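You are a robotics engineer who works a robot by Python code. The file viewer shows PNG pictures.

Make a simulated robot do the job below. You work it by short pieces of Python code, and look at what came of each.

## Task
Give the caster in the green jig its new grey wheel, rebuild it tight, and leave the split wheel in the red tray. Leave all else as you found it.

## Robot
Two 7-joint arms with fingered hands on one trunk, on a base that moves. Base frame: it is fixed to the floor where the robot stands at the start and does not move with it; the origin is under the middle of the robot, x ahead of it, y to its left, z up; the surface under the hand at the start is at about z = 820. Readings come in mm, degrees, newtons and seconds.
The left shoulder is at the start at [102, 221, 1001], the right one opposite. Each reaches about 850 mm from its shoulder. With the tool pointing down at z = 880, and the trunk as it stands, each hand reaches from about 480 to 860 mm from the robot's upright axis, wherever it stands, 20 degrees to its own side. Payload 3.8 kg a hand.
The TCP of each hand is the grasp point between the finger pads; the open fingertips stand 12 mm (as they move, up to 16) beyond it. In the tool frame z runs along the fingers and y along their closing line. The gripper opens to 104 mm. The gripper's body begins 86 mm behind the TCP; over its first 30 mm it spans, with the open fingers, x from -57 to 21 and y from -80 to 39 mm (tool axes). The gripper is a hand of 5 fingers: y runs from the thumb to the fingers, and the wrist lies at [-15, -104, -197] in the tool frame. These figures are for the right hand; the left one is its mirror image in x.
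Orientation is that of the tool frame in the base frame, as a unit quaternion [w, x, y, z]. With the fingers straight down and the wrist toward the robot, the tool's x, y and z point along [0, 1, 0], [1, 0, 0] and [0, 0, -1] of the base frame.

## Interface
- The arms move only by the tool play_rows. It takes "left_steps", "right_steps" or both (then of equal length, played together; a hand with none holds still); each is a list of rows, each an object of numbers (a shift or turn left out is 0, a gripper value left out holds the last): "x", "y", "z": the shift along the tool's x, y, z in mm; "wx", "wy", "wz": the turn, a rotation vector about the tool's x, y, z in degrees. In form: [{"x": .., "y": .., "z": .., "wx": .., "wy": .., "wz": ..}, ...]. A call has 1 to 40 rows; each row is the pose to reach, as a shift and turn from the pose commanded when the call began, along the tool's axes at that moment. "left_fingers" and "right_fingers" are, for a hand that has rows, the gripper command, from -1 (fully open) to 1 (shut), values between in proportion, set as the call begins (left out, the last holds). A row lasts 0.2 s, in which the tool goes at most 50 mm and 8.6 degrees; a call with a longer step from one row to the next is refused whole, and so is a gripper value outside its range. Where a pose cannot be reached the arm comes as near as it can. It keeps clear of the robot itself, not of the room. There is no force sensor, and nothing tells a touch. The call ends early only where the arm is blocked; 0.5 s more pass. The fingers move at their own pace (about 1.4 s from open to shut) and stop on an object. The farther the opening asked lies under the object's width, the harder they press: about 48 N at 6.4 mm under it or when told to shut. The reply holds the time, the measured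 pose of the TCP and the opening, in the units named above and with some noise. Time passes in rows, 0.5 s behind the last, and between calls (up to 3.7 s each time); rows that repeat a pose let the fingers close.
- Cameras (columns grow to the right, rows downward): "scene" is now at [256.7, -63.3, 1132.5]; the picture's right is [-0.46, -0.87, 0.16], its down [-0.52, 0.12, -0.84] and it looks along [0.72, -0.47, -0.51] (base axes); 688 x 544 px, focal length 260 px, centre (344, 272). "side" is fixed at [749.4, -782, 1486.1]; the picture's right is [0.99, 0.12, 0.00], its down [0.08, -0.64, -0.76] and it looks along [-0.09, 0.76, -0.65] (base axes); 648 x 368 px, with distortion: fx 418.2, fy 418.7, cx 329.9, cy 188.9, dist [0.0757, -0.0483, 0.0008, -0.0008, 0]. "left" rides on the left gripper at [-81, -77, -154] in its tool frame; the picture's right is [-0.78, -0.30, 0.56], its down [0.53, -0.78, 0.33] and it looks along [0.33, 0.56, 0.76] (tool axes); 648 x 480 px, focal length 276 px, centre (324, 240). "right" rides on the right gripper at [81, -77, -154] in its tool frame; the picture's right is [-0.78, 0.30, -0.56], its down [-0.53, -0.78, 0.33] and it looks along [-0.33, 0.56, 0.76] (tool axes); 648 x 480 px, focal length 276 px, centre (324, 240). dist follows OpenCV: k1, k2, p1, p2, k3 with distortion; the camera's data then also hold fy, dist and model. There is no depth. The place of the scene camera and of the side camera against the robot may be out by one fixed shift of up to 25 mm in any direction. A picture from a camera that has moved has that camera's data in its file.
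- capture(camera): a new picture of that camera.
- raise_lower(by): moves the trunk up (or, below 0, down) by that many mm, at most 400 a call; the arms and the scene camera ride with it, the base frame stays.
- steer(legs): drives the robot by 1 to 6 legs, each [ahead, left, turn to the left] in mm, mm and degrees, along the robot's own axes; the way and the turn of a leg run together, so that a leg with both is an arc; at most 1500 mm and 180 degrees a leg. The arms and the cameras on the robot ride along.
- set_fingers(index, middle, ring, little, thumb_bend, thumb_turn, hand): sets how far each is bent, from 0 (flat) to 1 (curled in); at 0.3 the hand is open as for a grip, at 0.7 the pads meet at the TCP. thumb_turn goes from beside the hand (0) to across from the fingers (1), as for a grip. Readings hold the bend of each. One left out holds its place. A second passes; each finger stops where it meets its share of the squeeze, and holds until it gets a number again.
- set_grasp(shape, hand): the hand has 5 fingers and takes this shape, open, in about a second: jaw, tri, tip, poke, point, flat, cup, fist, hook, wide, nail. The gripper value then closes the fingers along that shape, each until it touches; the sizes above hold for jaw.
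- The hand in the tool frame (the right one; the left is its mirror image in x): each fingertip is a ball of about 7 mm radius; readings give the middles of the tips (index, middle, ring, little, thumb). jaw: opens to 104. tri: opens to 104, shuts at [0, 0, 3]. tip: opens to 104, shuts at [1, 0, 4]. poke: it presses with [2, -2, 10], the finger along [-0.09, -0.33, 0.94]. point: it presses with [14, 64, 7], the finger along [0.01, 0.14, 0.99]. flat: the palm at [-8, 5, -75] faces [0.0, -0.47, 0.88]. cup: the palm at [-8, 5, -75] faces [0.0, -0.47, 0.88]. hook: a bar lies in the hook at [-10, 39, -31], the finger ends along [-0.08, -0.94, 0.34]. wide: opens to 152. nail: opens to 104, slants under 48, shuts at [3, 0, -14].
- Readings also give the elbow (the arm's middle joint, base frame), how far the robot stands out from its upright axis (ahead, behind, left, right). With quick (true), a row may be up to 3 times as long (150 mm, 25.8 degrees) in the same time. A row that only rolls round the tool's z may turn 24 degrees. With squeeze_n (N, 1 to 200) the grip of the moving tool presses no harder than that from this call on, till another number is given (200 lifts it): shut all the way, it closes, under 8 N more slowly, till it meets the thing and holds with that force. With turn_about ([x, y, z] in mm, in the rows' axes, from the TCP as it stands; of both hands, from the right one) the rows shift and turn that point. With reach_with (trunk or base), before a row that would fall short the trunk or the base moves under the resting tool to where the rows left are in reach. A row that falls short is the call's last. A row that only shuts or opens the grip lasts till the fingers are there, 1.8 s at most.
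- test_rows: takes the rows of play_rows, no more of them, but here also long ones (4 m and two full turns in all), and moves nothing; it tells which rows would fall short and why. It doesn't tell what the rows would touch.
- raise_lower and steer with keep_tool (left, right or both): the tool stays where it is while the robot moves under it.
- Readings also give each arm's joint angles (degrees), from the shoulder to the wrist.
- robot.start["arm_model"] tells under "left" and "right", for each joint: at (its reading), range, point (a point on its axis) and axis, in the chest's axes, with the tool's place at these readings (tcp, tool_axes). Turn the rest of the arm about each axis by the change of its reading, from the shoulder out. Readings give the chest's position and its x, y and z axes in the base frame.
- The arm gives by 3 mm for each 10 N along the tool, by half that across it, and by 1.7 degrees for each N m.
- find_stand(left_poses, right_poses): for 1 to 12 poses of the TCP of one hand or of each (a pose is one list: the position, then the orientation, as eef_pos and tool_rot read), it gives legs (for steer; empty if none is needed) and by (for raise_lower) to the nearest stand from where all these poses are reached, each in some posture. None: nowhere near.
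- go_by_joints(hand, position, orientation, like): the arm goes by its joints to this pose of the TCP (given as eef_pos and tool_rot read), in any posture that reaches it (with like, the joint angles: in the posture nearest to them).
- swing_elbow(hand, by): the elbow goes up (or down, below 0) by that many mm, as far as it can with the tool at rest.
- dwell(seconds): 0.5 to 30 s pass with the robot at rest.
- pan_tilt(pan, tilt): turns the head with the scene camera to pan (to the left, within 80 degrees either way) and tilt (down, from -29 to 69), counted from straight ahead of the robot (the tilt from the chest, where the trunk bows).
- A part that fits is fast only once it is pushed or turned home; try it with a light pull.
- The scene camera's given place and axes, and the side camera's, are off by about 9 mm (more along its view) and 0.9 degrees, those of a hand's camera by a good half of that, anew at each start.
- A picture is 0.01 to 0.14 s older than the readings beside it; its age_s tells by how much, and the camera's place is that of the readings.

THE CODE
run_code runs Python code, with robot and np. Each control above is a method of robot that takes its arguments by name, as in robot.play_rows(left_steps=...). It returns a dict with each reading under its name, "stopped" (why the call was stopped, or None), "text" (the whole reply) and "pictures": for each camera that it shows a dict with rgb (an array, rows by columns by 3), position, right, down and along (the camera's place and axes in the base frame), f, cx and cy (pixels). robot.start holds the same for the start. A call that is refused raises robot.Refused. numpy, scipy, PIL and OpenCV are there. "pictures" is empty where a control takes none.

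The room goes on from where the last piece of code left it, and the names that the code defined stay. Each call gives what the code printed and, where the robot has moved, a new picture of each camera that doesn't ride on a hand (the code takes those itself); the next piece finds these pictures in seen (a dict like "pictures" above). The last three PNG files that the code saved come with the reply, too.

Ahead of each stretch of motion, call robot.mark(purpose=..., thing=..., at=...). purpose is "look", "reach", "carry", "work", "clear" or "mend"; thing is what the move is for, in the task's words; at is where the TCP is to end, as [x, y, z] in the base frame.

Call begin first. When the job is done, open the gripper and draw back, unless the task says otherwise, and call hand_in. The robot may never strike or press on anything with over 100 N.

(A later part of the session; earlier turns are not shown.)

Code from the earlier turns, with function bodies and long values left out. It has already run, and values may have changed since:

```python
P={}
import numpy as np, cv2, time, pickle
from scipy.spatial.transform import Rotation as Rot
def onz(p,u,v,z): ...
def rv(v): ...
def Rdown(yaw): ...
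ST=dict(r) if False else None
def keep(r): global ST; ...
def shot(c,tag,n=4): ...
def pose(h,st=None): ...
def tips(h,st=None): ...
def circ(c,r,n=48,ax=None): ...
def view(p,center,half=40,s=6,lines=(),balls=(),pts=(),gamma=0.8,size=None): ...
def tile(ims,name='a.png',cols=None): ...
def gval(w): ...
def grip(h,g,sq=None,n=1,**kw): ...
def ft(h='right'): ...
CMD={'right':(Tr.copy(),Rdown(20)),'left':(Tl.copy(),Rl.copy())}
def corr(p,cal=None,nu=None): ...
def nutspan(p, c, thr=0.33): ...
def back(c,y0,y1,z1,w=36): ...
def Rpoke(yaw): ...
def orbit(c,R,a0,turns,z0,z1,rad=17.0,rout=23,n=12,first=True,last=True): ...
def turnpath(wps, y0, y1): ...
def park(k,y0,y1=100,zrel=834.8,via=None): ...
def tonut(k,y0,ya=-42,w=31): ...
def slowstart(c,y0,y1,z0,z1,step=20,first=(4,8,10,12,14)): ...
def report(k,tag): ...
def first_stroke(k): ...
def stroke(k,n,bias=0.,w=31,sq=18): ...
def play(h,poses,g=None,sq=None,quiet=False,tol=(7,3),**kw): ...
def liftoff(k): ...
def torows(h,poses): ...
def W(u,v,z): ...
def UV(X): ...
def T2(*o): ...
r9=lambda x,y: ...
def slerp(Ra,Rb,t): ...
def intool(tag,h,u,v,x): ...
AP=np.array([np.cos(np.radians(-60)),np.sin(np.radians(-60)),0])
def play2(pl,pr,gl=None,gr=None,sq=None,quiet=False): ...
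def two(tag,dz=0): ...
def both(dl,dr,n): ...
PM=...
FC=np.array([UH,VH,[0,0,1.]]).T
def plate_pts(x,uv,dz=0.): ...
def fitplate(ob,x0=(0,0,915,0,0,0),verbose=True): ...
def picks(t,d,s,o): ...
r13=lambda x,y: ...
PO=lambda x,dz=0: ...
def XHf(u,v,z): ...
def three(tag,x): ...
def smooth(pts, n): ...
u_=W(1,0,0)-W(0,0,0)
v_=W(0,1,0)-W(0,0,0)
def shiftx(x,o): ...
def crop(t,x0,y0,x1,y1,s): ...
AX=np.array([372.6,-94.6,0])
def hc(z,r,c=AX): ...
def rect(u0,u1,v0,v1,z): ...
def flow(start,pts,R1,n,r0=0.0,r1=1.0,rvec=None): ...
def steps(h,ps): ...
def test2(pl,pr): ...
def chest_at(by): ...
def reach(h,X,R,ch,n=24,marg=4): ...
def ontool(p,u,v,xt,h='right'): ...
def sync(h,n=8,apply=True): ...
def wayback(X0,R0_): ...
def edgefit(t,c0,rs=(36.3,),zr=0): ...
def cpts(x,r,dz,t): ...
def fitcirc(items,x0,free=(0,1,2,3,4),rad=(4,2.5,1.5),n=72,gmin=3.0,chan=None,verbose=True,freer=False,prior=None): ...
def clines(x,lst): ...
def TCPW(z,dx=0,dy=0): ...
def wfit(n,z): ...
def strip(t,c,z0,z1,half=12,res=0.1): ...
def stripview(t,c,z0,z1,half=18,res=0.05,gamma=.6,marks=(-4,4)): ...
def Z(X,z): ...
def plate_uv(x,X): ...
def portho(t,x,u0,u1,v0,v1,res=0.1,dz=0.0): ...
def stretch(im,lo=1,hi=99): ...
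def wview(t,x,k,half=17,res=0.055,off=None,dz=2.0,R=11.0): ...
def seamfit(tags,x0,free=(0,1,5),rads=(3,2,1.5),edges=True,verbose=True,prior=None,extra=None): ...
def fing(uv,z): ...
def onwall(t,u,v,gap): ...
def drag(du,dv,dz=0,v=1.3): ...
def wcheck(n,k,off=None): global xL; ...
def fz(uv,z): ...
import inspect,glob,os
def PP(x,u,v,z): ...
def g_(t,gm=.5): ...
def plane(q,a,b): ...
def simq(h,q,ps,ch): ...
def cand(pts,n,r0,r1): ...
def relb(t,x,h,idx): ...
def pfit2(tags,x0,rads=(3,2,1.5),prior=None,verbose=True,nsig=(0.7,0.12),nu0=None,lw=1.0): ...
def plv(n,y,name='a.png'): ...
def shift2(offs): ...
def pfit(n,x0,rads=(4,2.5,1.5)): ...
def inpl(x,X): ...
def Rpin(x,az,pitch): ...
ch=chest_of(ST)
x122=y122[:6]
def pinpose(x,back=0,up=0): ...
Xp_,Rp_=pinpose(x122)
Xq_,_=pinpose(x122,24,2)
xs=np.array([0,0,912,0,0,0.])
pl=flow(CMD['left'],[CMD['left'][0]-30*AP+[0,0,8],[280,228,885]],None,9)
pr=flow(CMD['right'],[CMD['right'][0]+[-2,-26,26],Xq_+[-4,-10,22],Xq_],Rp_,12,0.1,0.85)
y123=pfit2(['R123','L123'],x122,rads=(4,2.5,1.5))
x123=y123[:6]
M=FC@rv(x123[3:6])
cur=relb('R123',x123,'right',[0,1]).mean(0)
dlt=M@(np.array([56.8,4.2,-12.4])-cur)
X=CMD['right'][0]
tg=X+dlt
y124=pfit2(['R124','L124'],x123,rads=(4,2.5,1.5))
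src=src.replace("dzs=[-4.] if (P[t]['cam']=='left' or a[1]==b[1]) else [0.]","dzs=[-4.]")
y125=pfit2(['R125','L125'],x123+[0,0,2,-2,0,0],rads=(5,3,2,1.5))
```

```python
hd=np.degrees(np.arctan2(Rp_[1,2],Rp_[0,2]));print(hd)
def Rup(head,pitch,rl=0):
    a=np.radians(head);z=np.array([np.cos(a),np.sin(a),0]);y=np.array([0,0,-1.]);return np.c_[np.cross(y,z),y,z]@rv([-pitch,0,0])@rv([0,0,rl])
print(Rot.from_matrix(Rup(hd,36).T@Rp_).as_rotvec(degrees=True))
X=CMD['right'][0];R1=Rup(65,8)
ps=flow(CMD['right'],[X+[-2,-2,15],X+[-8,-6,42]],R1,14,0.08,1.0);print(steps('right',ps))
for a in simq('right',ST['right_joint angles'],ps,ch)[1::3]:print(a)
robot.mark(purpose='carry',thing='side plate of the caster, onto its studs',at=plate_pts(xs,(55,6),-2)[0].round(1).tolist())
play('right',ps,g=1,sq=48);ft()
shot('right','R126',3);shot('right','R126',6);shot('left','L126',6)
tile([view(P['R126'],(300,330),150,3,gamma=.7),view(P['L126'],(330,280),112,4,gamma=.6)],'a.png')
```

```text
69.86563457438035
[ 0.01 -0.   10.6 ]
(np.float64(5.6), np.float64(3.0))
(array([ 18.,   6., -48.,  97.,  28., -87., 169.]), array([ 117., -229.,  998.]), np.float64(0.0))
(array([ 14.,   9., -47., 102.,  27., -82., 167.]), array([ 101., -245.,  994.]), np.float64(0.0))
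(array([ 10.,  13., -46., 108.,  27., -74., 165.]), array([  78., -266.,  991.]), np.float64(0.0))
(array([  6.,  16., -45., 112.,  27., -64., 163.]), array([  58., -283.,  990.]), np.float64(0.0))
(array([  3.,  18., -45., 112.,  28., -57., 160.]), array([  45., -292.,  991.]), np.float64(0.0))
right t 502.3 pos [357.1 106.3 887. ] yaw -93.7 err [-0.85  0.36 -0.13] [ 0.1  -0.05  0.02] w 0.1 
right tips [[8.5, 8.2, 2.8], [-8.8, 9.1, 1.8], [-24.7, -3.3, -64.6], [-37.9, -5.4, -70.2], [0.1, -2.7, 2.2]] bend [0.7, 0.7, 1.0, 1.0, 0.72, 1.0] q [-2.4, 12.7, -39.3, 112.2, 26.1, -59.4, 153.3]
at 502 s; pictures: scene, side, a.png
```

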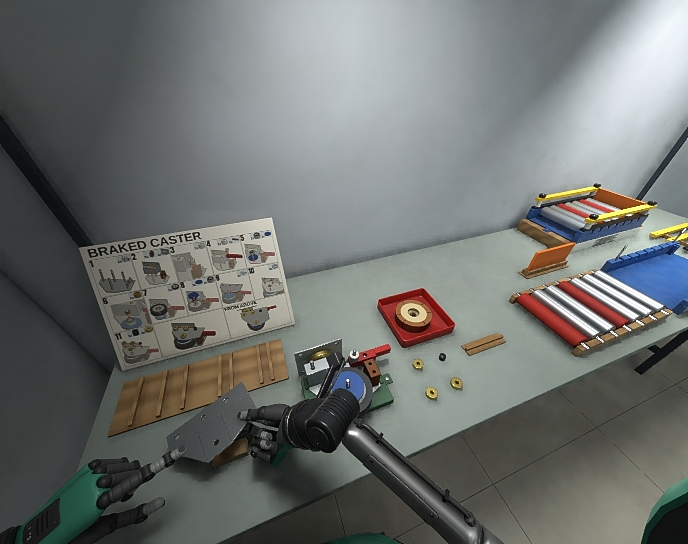

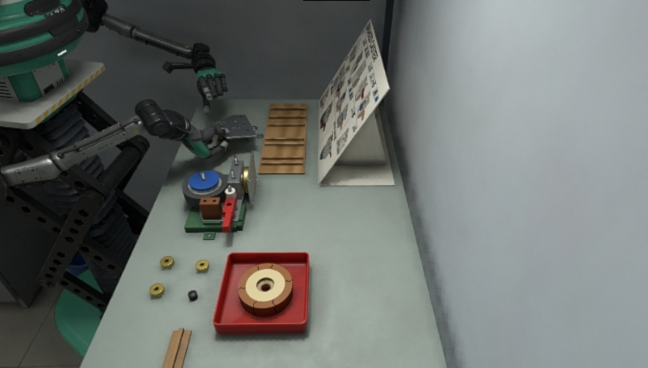

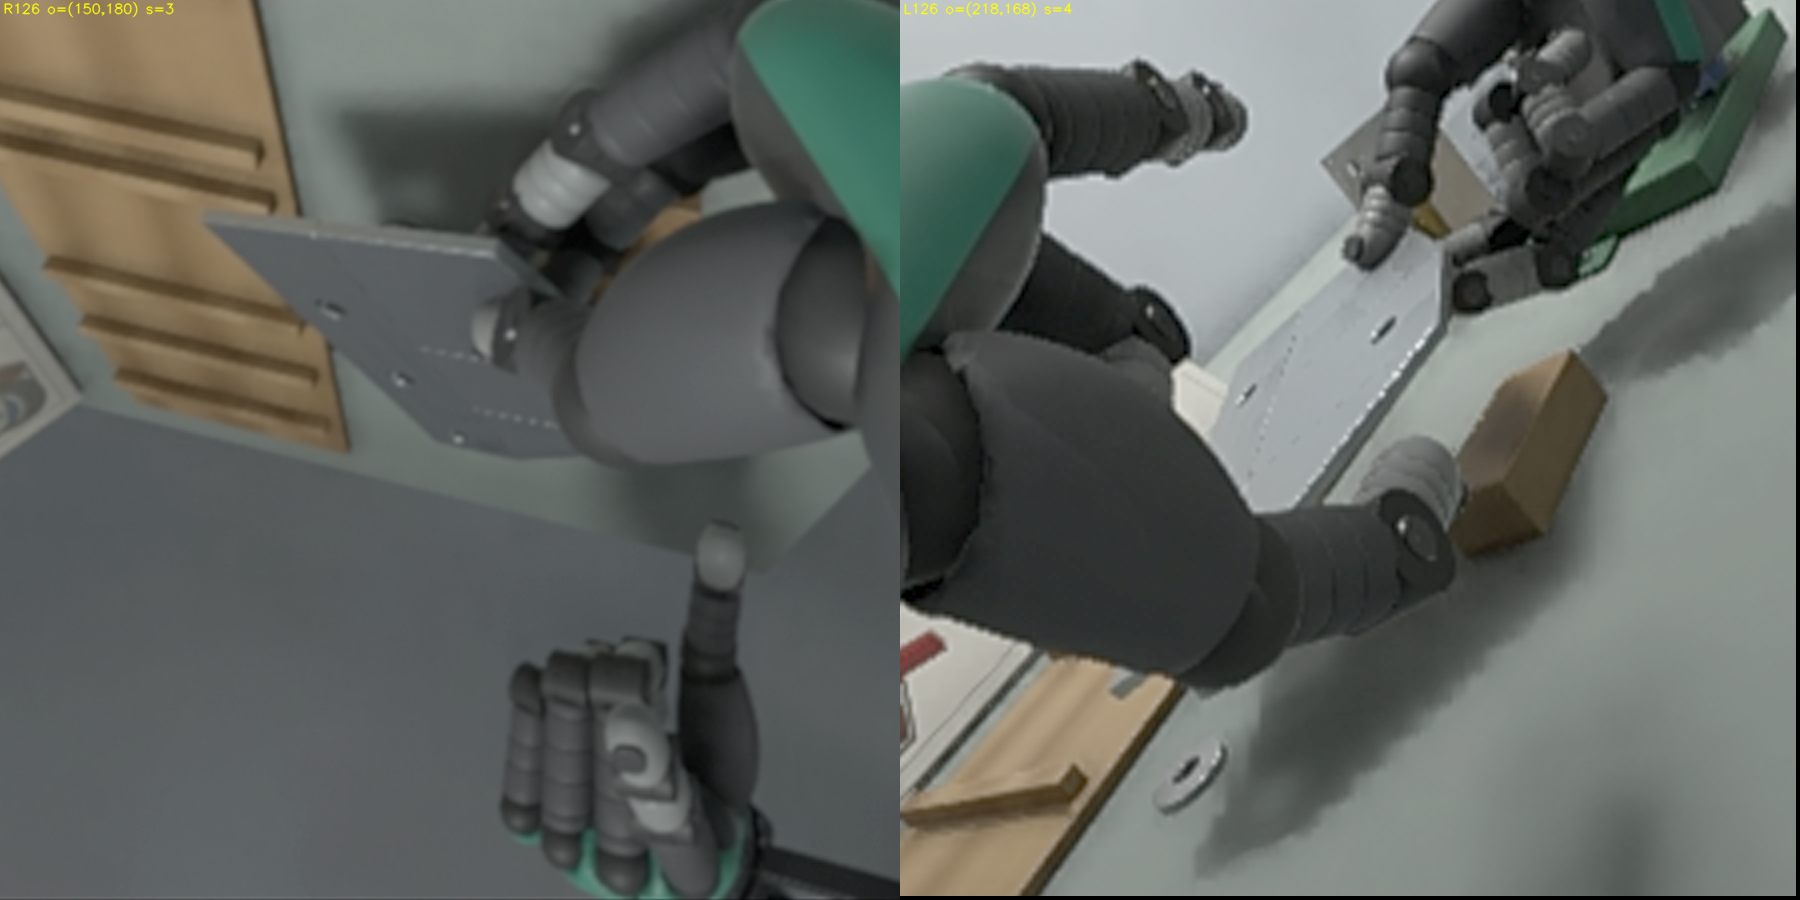

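```python
x0=fitplate(picks('R126',dict(FR=(207,222),NR=(497,248),hD=(331,309),hB=(401,379),hA=(458,438),PL=(520,461)),3,(150,180))+picks('L126',dict(hC=(483,330),hB=(346,395),N1=(543,262),N2=(540,315)),4,(218,168)),[-260,-10,880,-10,-5,14])
y126=pfit2(['R126','L126'],x0,rads=(3,2,1.5));plv('126',y126);x126=y126[:6]
print(relb('R126',x126,'right',[0,1,4]).tolist())
def inhand(t,x):
    X,R=pose('right',P[t]['st']);M=FC@rv(x[3:6]);o=W(x[0],x[1],x[2]);return R.T@(o-X),R.T@M
HO,HM=inhand('R126',x126);print(HO,HM.round(3),'plate normal in tool',HM[:,2],'pitch rel',np.degrees(np.arcsin(-HM[2,2])),'roll rel',np.degrees(np.arcsin(HM[0,2])))
shot('side','SD126',6);shot('scene','S126',6)
tile([view(P['SD126'],[400,190,830],45,10,gamma=.7),view(P['S126'],[400,190,830],64,7,gamma=.7)],'b.png')
```

```text
plate [-250.64  -10.57  878.66   -4.96   -7.96   19.36] res [ 1.4  0.8  0.7  0.3  0.1  0.9  1.5 20.4  3.8  1.5]
plate ['R126', 'L126'] [-251.39  -10.07  878.56   -5.28   -8.69   19.46    1.09   -0.55   -0.12] n [6, 5, 1, 48, 22, 8, 17, 10, 17, 22, 20, 13, 21, 4] med 0.16
[[60.6, 12.1, -6.8], [47.5, 0.8, -7.1], [54.9, 6.4, 4.3]]
[-47.2    4.33  30.23] [[ 0.79  0.61 -0.04]
 [-0.05  0.01 -1.  ]
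 [-0.61  0.79  0.04]] plate normal in tool [-0.04 -1.    0.04] pitch rel -2.0176364949461765 roll rel -2.04537040744855
at 502 s; pictures: a.png, b.png
```

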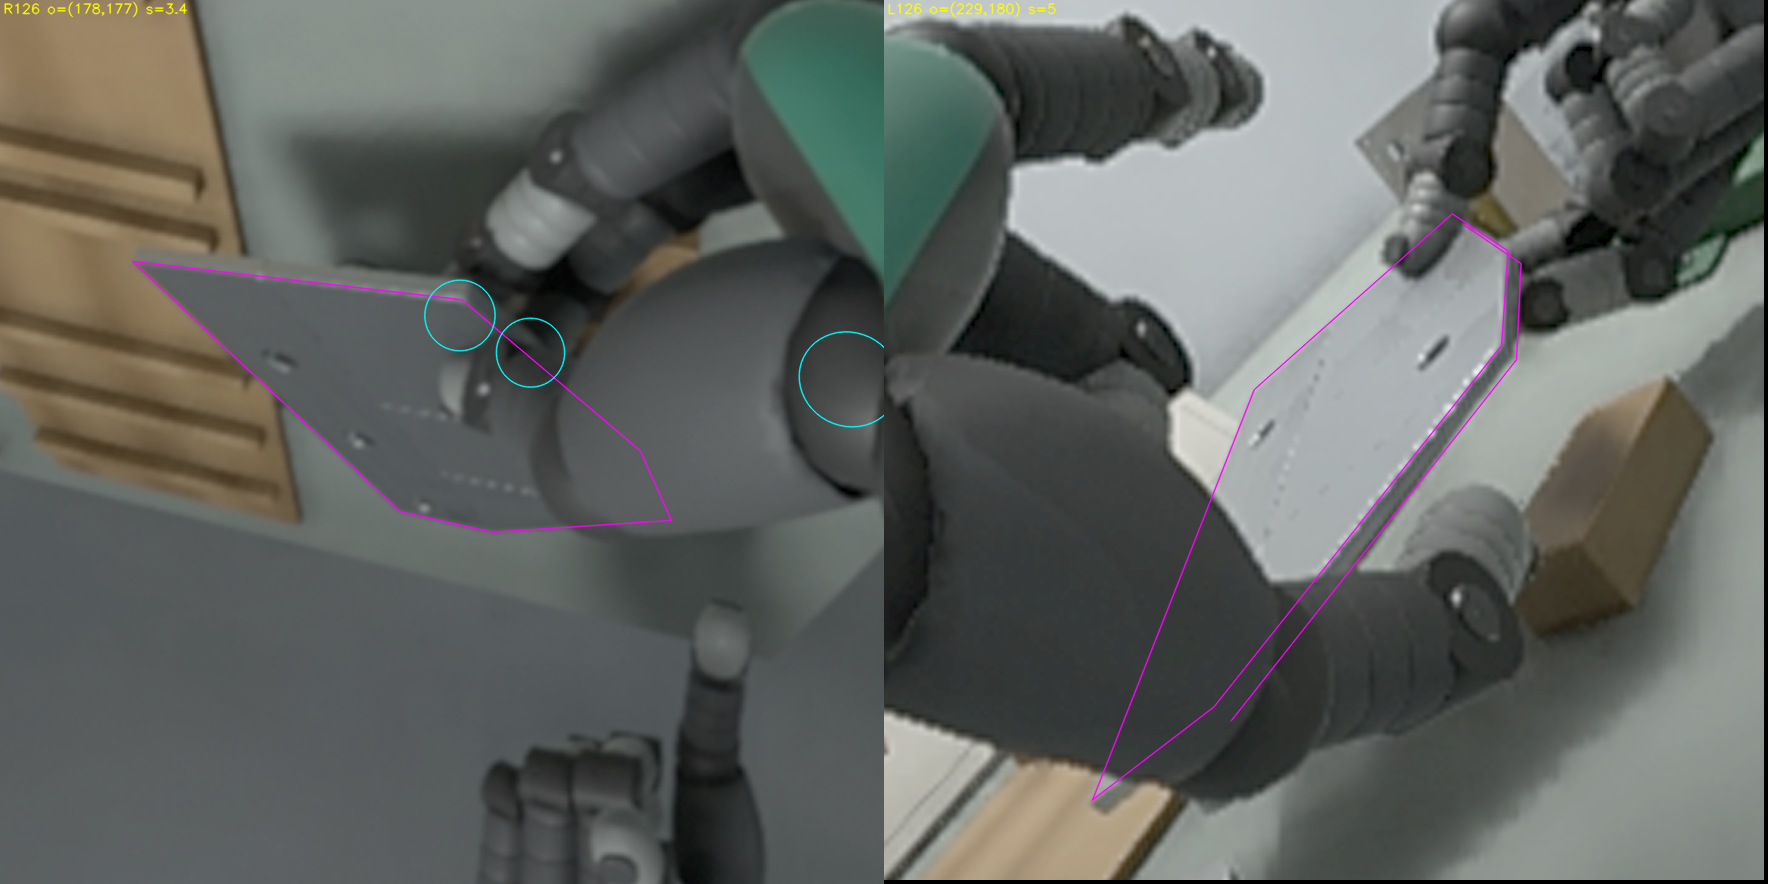

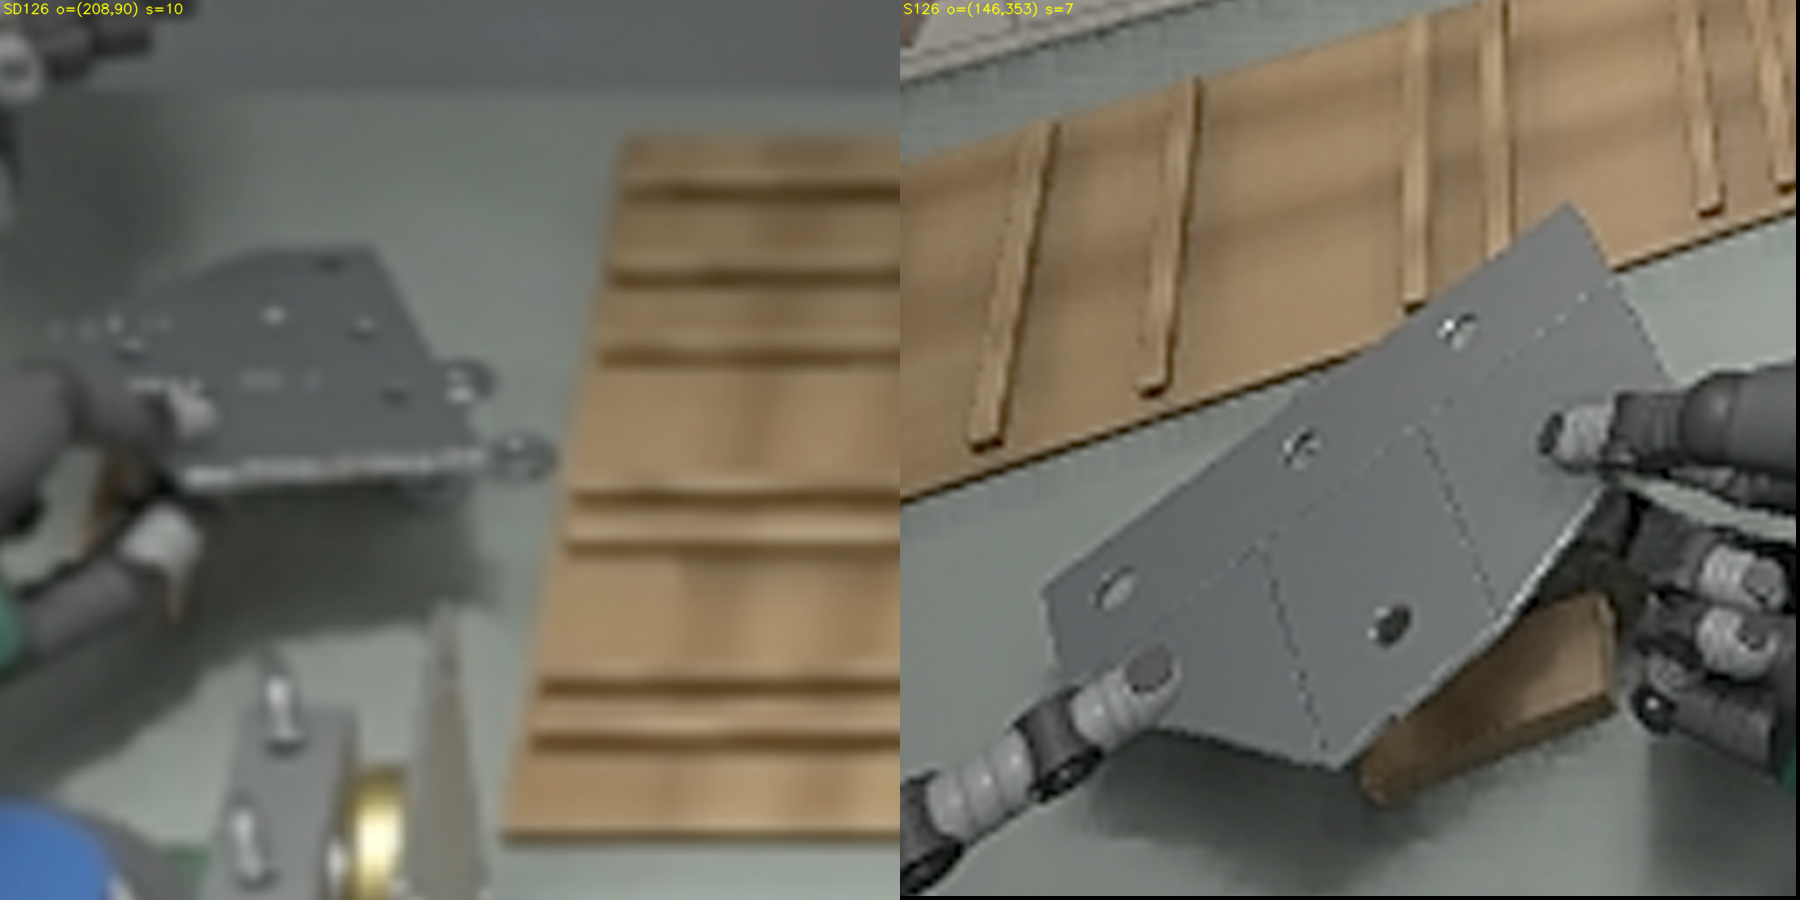

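```python
def hand_for(x):
    M=FC@rv(x[3:6]);R=M@HM.T;u,_,vt=np.linalg.svd(R);R=u@vt;return W(x[0],x[1],x[2])-R@HO,R
SU={k:UV(np.r_[v[:2],915.3])[:2] for k,v in dict(hC=AX,hB=(434.7,-79.2),hA=(427.7,-30.3),hD=(441.7,-125.0)).items()};print(SU)
TILT=[-3*0.788,-3*0.616]
xh=np.array([0,-0.3,929,*TILT,0.]);Xh,Rh=hand_for(xh);print(Xh,Rh[:,2],[plate_pts(xh,PM[k],-4)[0][2].round(1) for k in('hA','hB','hC','hD')])
X=CMD['right'][0];n=26
pr=flow(CMD['right'],[X+[0,-4,60],[X[0]+4,60,975],[Xh[0],Xh[1]+10,975],Z(Xh,968),Xh],Rh,n,0.1,0.75);print(steps('right',pr))
RO=Rdown(-55);XO=np.array([515,-70,940.])
pl=flow(CMD['left'],[[290,228,915],[400,205,990],[510,60,990],XO+[0,10,25],XO],RO,n-3,0.05,0.7);pl=[CMD['left']]*3+pl;print(steps('left',pl))
ol=simq('left',ST['left_joint angles'],pl,ch);orr=simq('right',ST['right_joint angles'],pr,ch)
LS=np.array([[0,0,-14],[0,25,-14],[0,-25,-14],[20,30,-35],[0,-45,-70],[15,0,-100],[-81,-77,-154],[15,-104,-197]]);RSs=np.array([[0,-45,-70],[-15,0,-100],[81,-77,-154],[-15,-104,-197]])
g=np.array([[u,v] for u in np.arange(-71,80,10) for v in np.arange(-19,80,9.8) if (u+21.9)*.795+(v+19.3)*.607>=0 and -(u-21.9)*.35+(v+19.3)*.937>=0])
for i in range(0,n,2):
    (Xl,Rl),(Xr,Rr)=pl[i],pr[i];a=Xl+LS@Rl.T;pp=Xr+(HO+np.c_[g,np.zeros(len(g))]@HM.T)@Rr.T;b=Xr+RSs@Rr.T
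    print(i,Xr.round(),Xl.round(),'L-plate %.0f L-R %.0f'%(np.linalg.norm(a[:,None]-pp,axis=2).min(),np.linalg.norm(a[:,None]-b,axis=2).min()),ol[i][1],orr[i][0],orr[i][1])
test2(pl,pr)
```

```text
{'hC': array([ 0.07, -0.21]), 'hB': array([-6.25, 63.46]), 'hA': array([-55.65,  63.56]), 'hD': array([40.08, 63.8 ])}
[ 385.21 -149.21  932.19] [ 0.7   0.71 -0.02] [np.float64(920.6), np.float64(922.2), np.float64(925.0), np.float64(923.7)]
(np.float64(24.7), np.float64(1.6))
(np.float64(38.1), np.float64(3.9))
0 [358. 106. 889.] [280. 228. 885.] L-plate 58 L-R 182 [-116.  392. 1078.] [ -2.  13. -39. 113.  26. -60. 154.] [  21. -267.  985.]
2 [358. 105. 896.] [280. 228. 885.] L-plate 53 L-R 183 [-116.  392. 1078.] [ -2.  13. -39. 114.  26. -61. 154.] [  21. -267.  985.]
4 [358. 104. 910.] [283. 228. 892.] L-plate 48 L-R 184 [-116.  398. 1084.] [ -3.  12. -39. 116.  24. -62. 156.] [  16. -265.  985.]
6 [358.  98. 934.] [293. 227. 907.] L-plate 38 L-R 185 [-111.  416. 1099.] [ -4.  12. -38. 120.  22. -64. 159.] [  12. -264.  984.]
8 [360.  80. 962.] [316. 222. 931.] L-plate 30 L-R 196 [ -86.  447. 1121.] [ -5.  13. -36. 126.  22. -67. 162.] [   7. -270.  986.]
10 [365.  37. 972.] [359. 213. 961.] L-plate 39 L-R 223 [ -23.  488. 1162.] [ -9.  17. -30. 131.  26. -67. 162.] [  -8. -294.  992.]
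12 [370. -11. 975.] [412. 179. 984.] L-plate 58 L-R 247 [  60.  492. 1170.] [-13.  22. -22. 134.  32. -64. 161.] [ -25. -323. 1003.]
14 [376. -59. 975.] [462. 123. 990.] L-plate 73 L-R 259 [ 136.  439. 1118.] [-18.  27. -14. 135.  40. -60. 158.] [ -42. -350. 1018.]
16 [ 381. -103.  974.] [498.  60. 987.] L-plate 78 L-R 263 [ 199.  378. 1104.] [-22.  31.  -6. 135.  48. -57. 155.] [ -56. -370. 1033.]
18 [ 385. -137.  973.] [512.   2. 978.] L-plate 69 L-R 244 [ 223.  299. 1079.] [-25.  34.   0. 134.  54. -54. 152.] [ -66. -383. 1045.]
20 [ 385. -148.  955.] [514. -40. 965.] L-plate 66 L-R 222 [ 226.  260. 1071.] [-27.  34.   1. 131.  56. -51. 148.] [ -72. -384. 1048.]
22 [ 385. -149.  941.] [515. -61. 952.] L-plate 64 L-R 206 [ 226.  242. 1068.] [-27.  33.  -0. 129.  57. -50. 146.] [ -73. -382. 1047.]
24 [ 385. -149.  934.] [515. -69. 943.] L-plate 62 L-R 200 [ 226.  237. 1067.] [-27.  33.  -1. 128.  57. -49. 145.] [ -73. -381. 1046.]
every row is in reach
left fingertips at the last pose, as now bent (base frame): [[553.0, -139.0, 948.0], [519.0, -59.0, 998.0], [530.0, -48.0, 1003.0], [540.0, -41.0, 1007.0], [493.0, -70.0, 941.0]]
right fingertips at the last pose, as now bent (base frame): [[392.0, -153.0, 923.0], [379.0, -141.0, 923.0], [322.0, -178.0, 937.0], [310.0, -173.0, 939.0], [386.0, -149.0, 934.0]]
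at 502 s; pictures: scene, side
```

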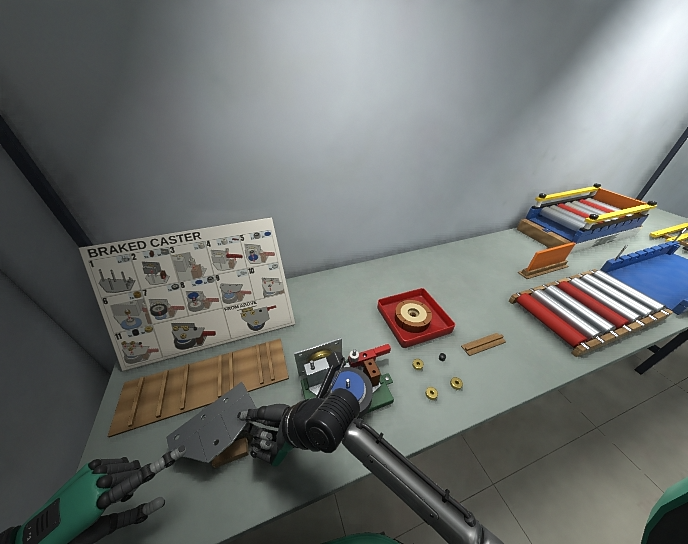

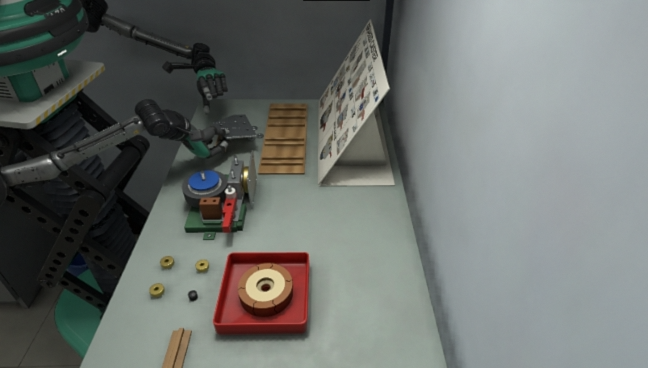

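```python
n=32
pr=flow(CMD['right'],[X+[0,-4,60],[X[0]+4,60,975],[Xh[0],Xh[1]+10,975],Z(Xh,968),Xh],Rh,27,0.1,0.75);pr+=[pr[-1]]*(n-27)
pl=flow(CMD['left'],[[310,170,895],[400,90,965],[500,10,985],XO+[0,10,25],XO],RO,n-12,0.0,0.6);pl=[CMD['left']]*12+pl;print(steps('left',pl),steps('right',pr))
ol=simq('left',ST['left_joint angles'],pl,ch);dm=[]
for i in range(n):
    (Xl,Rl),(Xr,Rr)=pl[i],pr[i];a=Xl+LS@Rl.T;pp=Xr+(HO+np.c_[g,np.zeros(len(g))]@HM.T)@Rr.T;b=Xr+RSs@Rr.T
    dm.append((np.linalg.norm(a[:,None]-pp,axis=2).min(),np.linalg.norm(a[:,None]-b,axis=2).min(),514-ol[i][1][1]+0.14*(ol[i][1][0]-42)))
    if i%2==0 and i>8:print(i,Xr.round(),Xl.round(),np.round(dm[-1]),ol[i][1])
dm=np.min(dm,0);print(dm)
if dm[0]>28 and dm[1]>150 and dm[2]>30:
    keep(robot.set_grasp(shape='nail',hand='left'))
    robot.mark(purpose='carry',thing='side plate of the caster, onto its studs',at=(Xh-[0,0,21]).round(1).tolist())
    play2(pl,pr,gl=gval(32));ft();ft('left')
    shot('right','R127',3);shot('right','R127',6);shot('left','L127',6)
    c=plate_pts(xh,(5,35))[0]
    tile([view(P['R127'],c,130,3.4,lines=[PO(xh)],gamma=.7),view(P['L127'],c,147,3,lines=[PO(xh)],gamma=.7)],'a.png')
```

```text
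(np.float64(38.8), np.float64(4.9)) (np.float64(23.9), np.float64(1.5))
10 [364.  47. 971.] [280. 228. 885.] [ 95. 258. 100.] [-116.  392. 1078.]
12 [369.   1. 974.] [282. 225. 886.] [132. 295.  94.] [-116.  398. 1084.]
14 [374. -46. 975.] [288. 213. 888.] [157. 323.  77.] [-111.  416. 1098.]
16 [379. -90. 975.] [304. 188. 896.] [163. 333.  43.] [ -76.  454. 1123.]
18 [ 383. -126.  974.] [335. 149. 915.] [144. 322.  23.] [   9.  486. 1151.]
20 [ 385. -147.  963.] [381. 107. 948.] [106. 295.  76.] [  73.  442. 1090.]
22 [ 385. -149.  946.] [438.  60. 972.] [ 73. 265. 169.] [ 148.  360. 1051.]
24 [ 385. -149.  937.] [489.  12. 980.] [ 86. 253. 237.] [ 203.  300. 1060.]
26 [ 385. -149.  932.] [510. -35. 971.] [ 82. 235. 277.] [ 223.  262. 1068.]
28 [ 385. -149.  932.] [514. -61. 954.] [ 70. 213. 298.] [ 226.  242. 1068.]
30 [ 385. -149.  932.] [515. -69. 943.] [ 64. 201. 304.] [ 225.  236. 1066.]
[ 47.27 181.65  23.38]
at 502 s; pictures: none, as the robot has not moved
```

```python
best=None
for r0,r1,via in[(0.15,.75,[310,150,890]),(0.25,.8,[310,140,890]),(0.0,.5,[295,140,885]),(0.3,.85,[330,150,890]),(0.0,.45,[300,120,885])]:
    pl=flow(CMD['left'],[via,[390,75,950],[500,10,985],XO+[0,10,25],XO],RO,n-12,r0,r1);pl=[CMD['left']]*12+pl
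    ol=simq('left',ST['left_joint angles'],pl,ch);dm=[]
    for i in range(n):
        (Xl,Rl),(Xr,Rr)=pl[i],pr[i];a=Xl+LS@Rl.T;pp=Xr+(HO+np.c_[g,np.zeros(len(g))]@HM.T)@Rr.T;b=Xr+RSs@Rr.T
        low=[p for p in a if p[1]<20 and p[0]<485]
        dm.append((np.linalg.norm(a[:,None]-pp,axis=2).min(),np.linalg.norm(a[:,None]-b,axis=2).min(),514-ol[i][1][1]+0.14*(ol[i][1][0]-42),min([p[2] for p in low]+[2000])))
    dm=np.min(dm,0);print(r0,r1,dm,steps('left',pl),ol[-1][0])
    if dm[0]>40 and dm[1]>150 and dm[3]>945 and (best is None or dm[2]>best[0]):best=(dm[2],pl)
print(best[0])
if best[0]>35:
    pl=best[1]
    keep(robot.set_grasp(shape='nail',hand='left'))
    robot.mark(purpose='carry',thing='side plate of the caster, onto its studs',at=(Xh-[0,0,21]).round(1).tolist())
    play2(pl,pr,gl=gval(32));ft();ft('left')
    shot('right','R127',3);shot('right','R127',6);shot('left','L127',6)
    c=plate_pts(xh,(5,35))[0]
    tile([view(P['R127'],c,130,3.4,lines=[PO(xh)],gamma=.7),view(P['L127'],c,147,3,lines=[PO(xh)],gamma=.7)],'a.png')
```

```text
0.15 0.75 [ 47.27 181.65  45.7  990.03] (np.float64(39.0), np.float64(4.9)) [  42.    7.  -44.   82. -140.   71.  169.]
0.25 0.8 [ 47.27 181.65  60.36 991.66] (np.float64(39.2), np.float64(5.3)) [  42.    7.  -44.   82. -140.   71.  169.]
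0.0 0.5 [ 47.27 181.65  16.16 985.74] (np.float64(39.7), np.float64(5.8)) [  41.    6.  -42.   82. -142.   71.  167.]
0.3 0.85 [ 47.27 181.65  71.68 994.07] (np.float64(38.8), np.float64(5.3)) [  42.    7.  -44.   82. -140.   71.  169.]
0.0 0.45 [ 47.27 181.65  18.68 985.4 ] (np.float64(40.1), np.float64(6.5)) [  41.    6.  -42.   82. -142.   71.  167.]
71.68
left t 510.1 [514.4 -69.7 939.9] err [-0.6  0.3 -0.1] [ 0.18 -0.18  0.02] w 32.8
right t 510.1 [ 384.1 -147.9  931.6] err [-1.11  1.31 -0.59] [ 0.45 -0.15 -0.17] w 0.2
right tips [[8.3, 6.8, 2.9], [-8.3, 8.8, 1.8], [-24.7, -3.3, -64.6], [-37.9, -5.4, -70.2], [-1.1, -4.7, 1.2]] bend [0.7, 0.7, 1.0, 1.0, 0.72, 1.0] q [-27.2, 21.6, 3.6, 127.7, 55.4, -56.5, 137.5]
left tips [[-2.0, 23.0, -13.7], [9.1, -2.7, -46.3], [25.4, -6.6, -55.5], [37.2, -7.7, -61.9], [-1.6, -24.2, -15.2]] bend [0.7, 0.93, 0.95, 0.96, 0.5, 1.0] q [45.0, 9.6, -48.4, 81.9, -137.2, 68.2, 171.5]
at 510 s; pictures: scene, side, a.png
```

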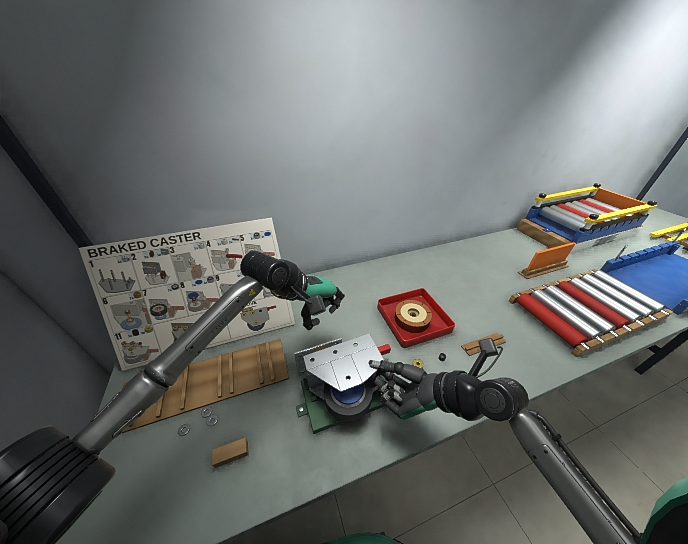

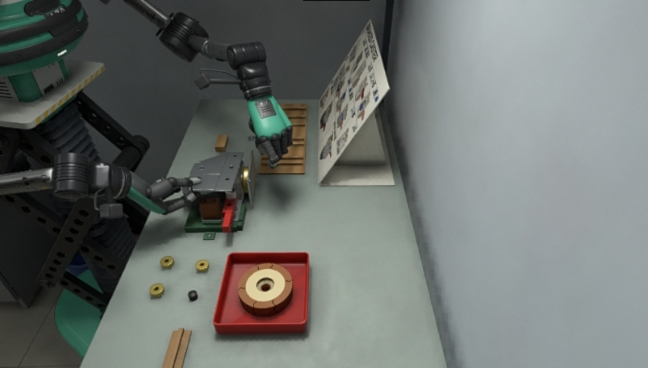

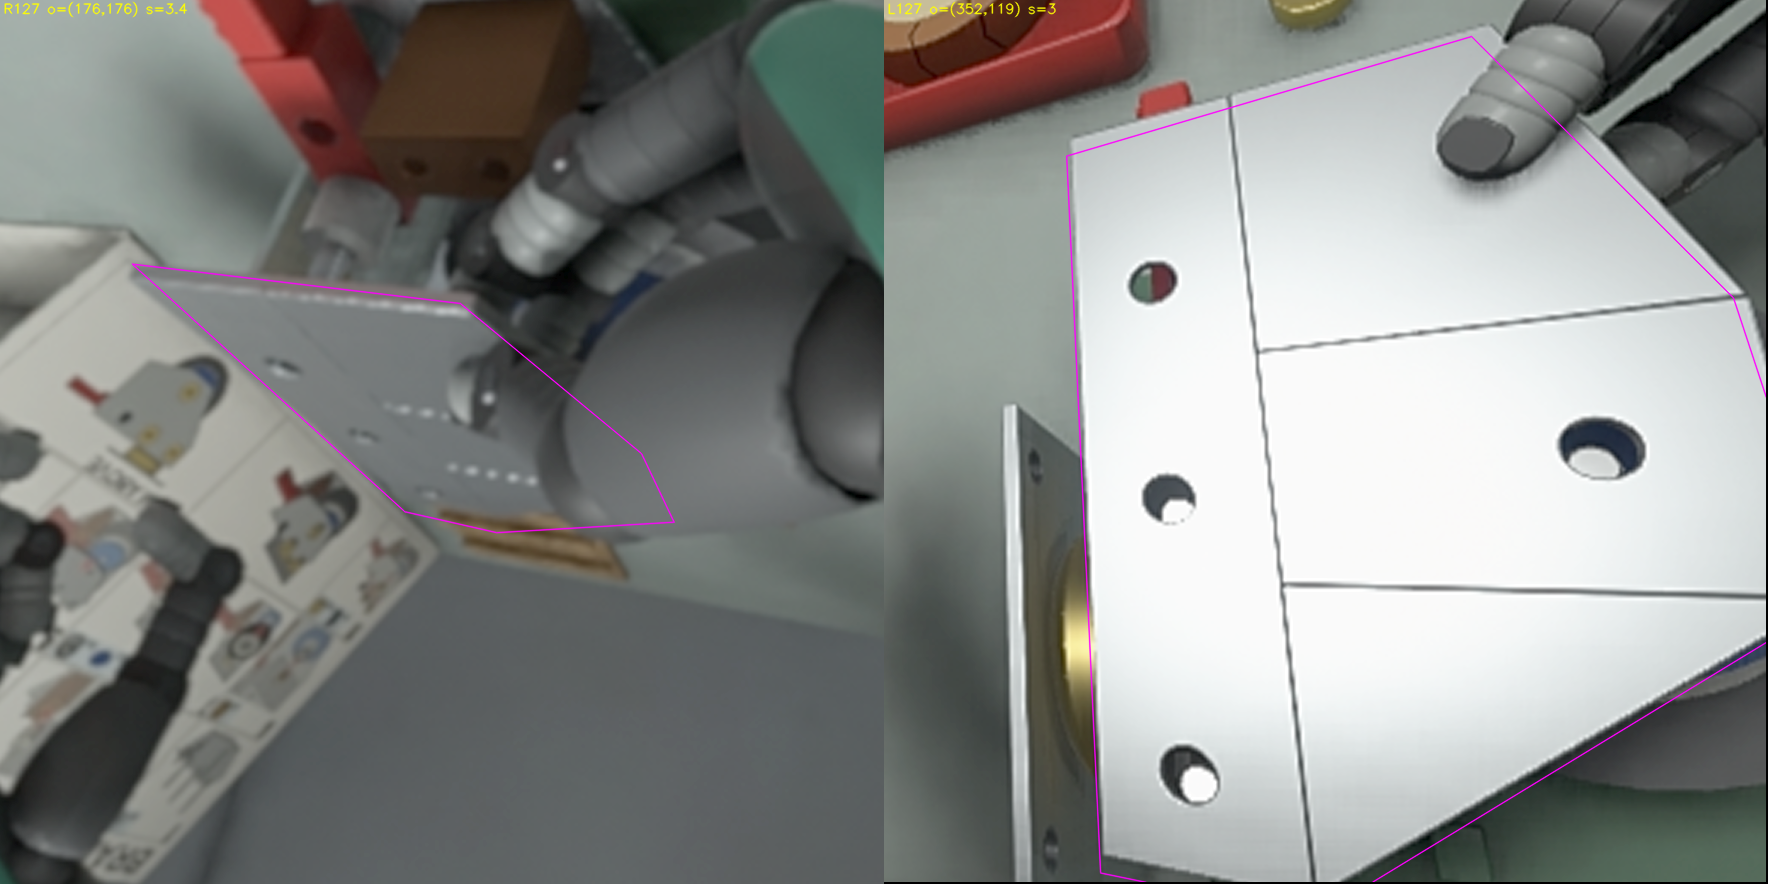

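```python
src=src.replace("if kind=='s' and P[t]['cam']=='left':continue","if kind=='s' and P[t]['cam']=='left' and Q[t]['position'][2]<1020:continue").replace("if o3@(Q[t]['position']-m)>0: dzs=[-4.]","if o3@(Q[t]['position']-m)>0: dzs=[-4.]");exec(src)
x0=fitplate(picks('L127',dict(FR=(1072-884,140),FL=(1103-884,855),NR=(1490-884,26),N1=(1744-884,295),J2=(1258-884,352),J1=(1282-884,584),hD=(1153-884,282),hB=(1169-884,498),hA=(1189-884,774),hC=(1602-884,448)),3,(352,119)),xh)
y127=pfit2(['R127','L127'],x0,rads=(4,2.5,1.5));xl=seamfit(['L127'],x0,free=range(6),rads=(2,1.5))
def holes(t,x,name='b.png',zs=915.3):
    q=corr(P[t]);ims=[];out={}
    for k in('hA','hB','hC','hD'):
        c=plate_pts(x,PM[k])[0]
        f=fitcirc([(t,4.5,0,-1)],[*c,0,0],free=(0,1),rad=(2.5,1.5),freer=True,verbose=False,gmin=12);out[k]=f
        ims.append(view(P[t],c,20,11,gamma=1.3,lines=clines(f,[(4.5,0)])+[circ([f[0],f[1],zs],2.9)]))
    tile(ims,name);return out
H=holes('L127',y127[:6]+np.r_[y127[6:9]@u_,y127[6:9]@v_,y127[8],0,0,0])
q=corr(P['L127']);print(q['position'])
TIP={}
for k,(a,b) in dict(hA=(315,784),hB=(294,513),hC=(710,463)).items():
    c=onz(q,352+a/3,119+b/3,915.3);f=fitcirc([('L127',2.9,0,1)],[*c,0,0],free=(0,1),rad=(2.5,1.5),freer=True,verbose=False,gmin=25);TIP[k]=f[:3]
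    print(k,'tip',UV(f[:3]).round(2),'r %.2f'%(2.9+f[5]),'hole',UV(H[k][:3]).round(2),'r %.2f'%(4.5+H[k][5]),'hole-tip',(UV(H[k][:3])-UV(f[:3])).round(2))
print(relb('R127',y127[:6],'right',[0,1,4]).tolist())
```

```text
plate [  1.22  -1.65 926.7   -0.88  -3.75  -0.95] res [0.7 0.5 0.4 0.4 0.3 0.6 0.2 0.6 0.8 0.2]
plate ['R127', 'L127'] [  0.52  -2.52 928.45  -0.86  -4.01  -0.9    1.34  -0.47  -1.8 ] n [2, 6, 18, 44, 24, 5, 14, 6, 19, 19, 47, 50, 25, 9, 26, 11] med 0.17
plate ['L127'] [  1.12  -1.23 926.85  -1.14  -4.1   -0.93] n [19, 19, 47, 50, 25, 16, 26, 11] med 0.11
[ 395.44  -48.66 1099.34]
hA tip [-55.18  62.64 915.3 ] r 2.88 hole [-53.44  62.88 921.82] r 4.98 hole-tip [1.73 0.23 6.52]
hB tip [ -4.93  62.54 915.3 ] r 3.05 hole [ -3.92  62.29 925.31] r 5.01 hole-tip [ 1.01 -0.25 10.01]
hC tip [  1.63  -2.25 915.3 ] r 2.55 hole [  1.11  -1.53 926.65] r 5.04 hole-tip [-0.52  0.73 11.35]
[[58.0, 14.1, -7.9], [45.5, 3.0, -8.5], [52.8, 7.2, 4.3]]
at 510 s; pictures: b.png
```

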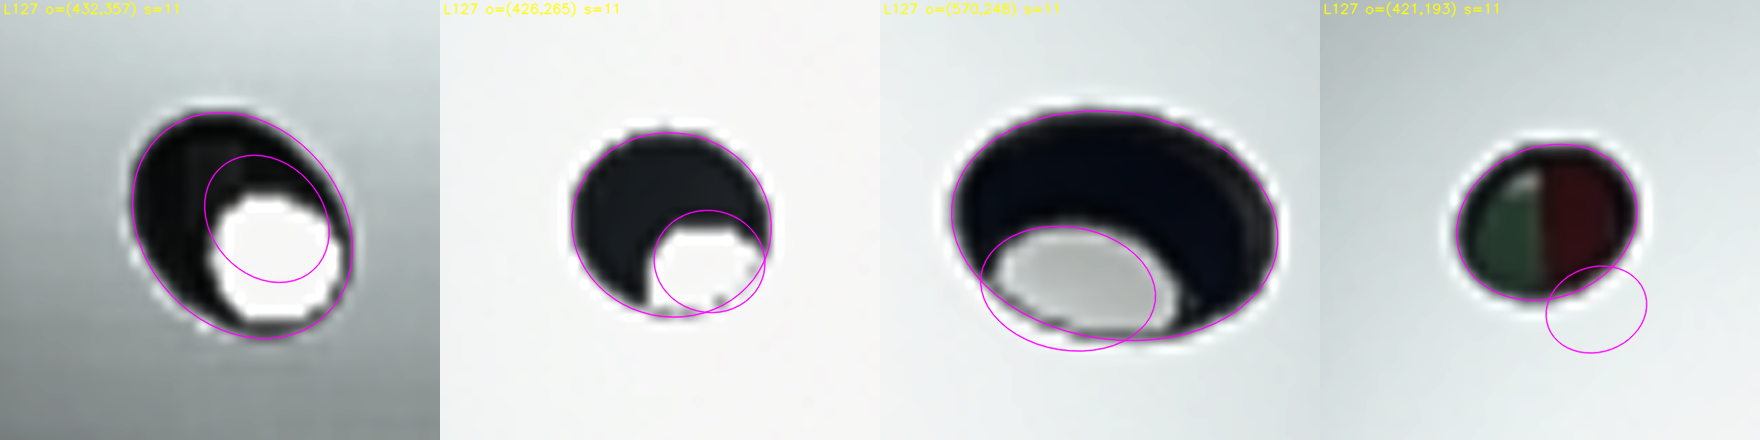

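```python
X,R=CMD['right'];xc=y127[:6].copy()
HO,HM=inhand('R127',xc)
xt=xc+np.array([-0.3,0.1,0,-0.6,2.0,0.9])
xt[2]+=plate_pts(xc,(55,6))[0][2]-plate_pts(xt,(55,6))[0][2]
Xa,Ra=hand_for(xc);Xb,Rb=hand_for(xt);dX=Xb-Xa;dR=Rb@Ra.T;print(dX,Rot.from_matrix(dR).as_rotvec(degrees=True))
R2=dR@R
ps=[(X+dX*k+[0,0,-z],slerp(R,R2,k)) for k,z in[(.3,.3),(.7,1),(1,2),(1,3.5),(1,5.2),(1,7),(1,8.8),(1,10.3),(1,11.5),(1,12)]]
play('right',ps);ft()
shot('right','R128',3);shot('right','R128',6);shot('left','L128',6)
y128=pfit2(['R128','L128'],xt-[0,0,12,0,0,0],rads=(4,2.5,1.5),nu0=y127[6:9])
H=holes('L128',y128[:6]+np.r_[y128[6:9]@u_,y128[6:9]@v_,y128[8],0,0,0]);plv('128',y128)
for k in TIP:print(k,'hole-tip',(UV(H[k][:3])-UV(TIP[k])).round(2))
print(relb('R128',y128[:6],'right',[0,1,4]).tolist())
```

```text
[0.88 0.45 0.03] [1.9  0.9  0.86]
right t 512.4 pos [ 384.3 -147.7  918.4] yaw -94.2 err [-1.79  1.06 -1.82] [ 0.3  -0.01 -0.01] w 0.2 
right tips [[8.3, 6.8, 2.9], [-8.3, 8.8, 1.8], [-24.7, -3.3, -64.6], [-37.9, -5.4, -70.2], [-1.1, -4.7, 1.2]] bend [0.7, 0.7, 1.0, 1.0, 0.72, 1.0] q [-26.3, 21.8, 3.2, 124.5, 59.1, -56.2, 134.8]
plate ['R128', 'L128'] [  7.14 -10.51 920.39  -2.93  -4.01   0.28   7.86   8.52  -5.73] n [2, 5, 10, 40, 25, 6, 10, 11, 19, 19, 47, 50, 25, 18, 4, 26, 11] med 0.18
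hA hole-tip [-0.8  -1.1  -7.82]
hB hole-tip [-1.33 -0.61 -4.34]
hC hole-tip [-1.82  0.48 -0.64]
[[50.8, 21.6, -11.9], [38.3, 10.5, -12.3], [46.0, 14.4, 0.3]]
at 512 s; pictures: scene, side, b.png, a.png
```

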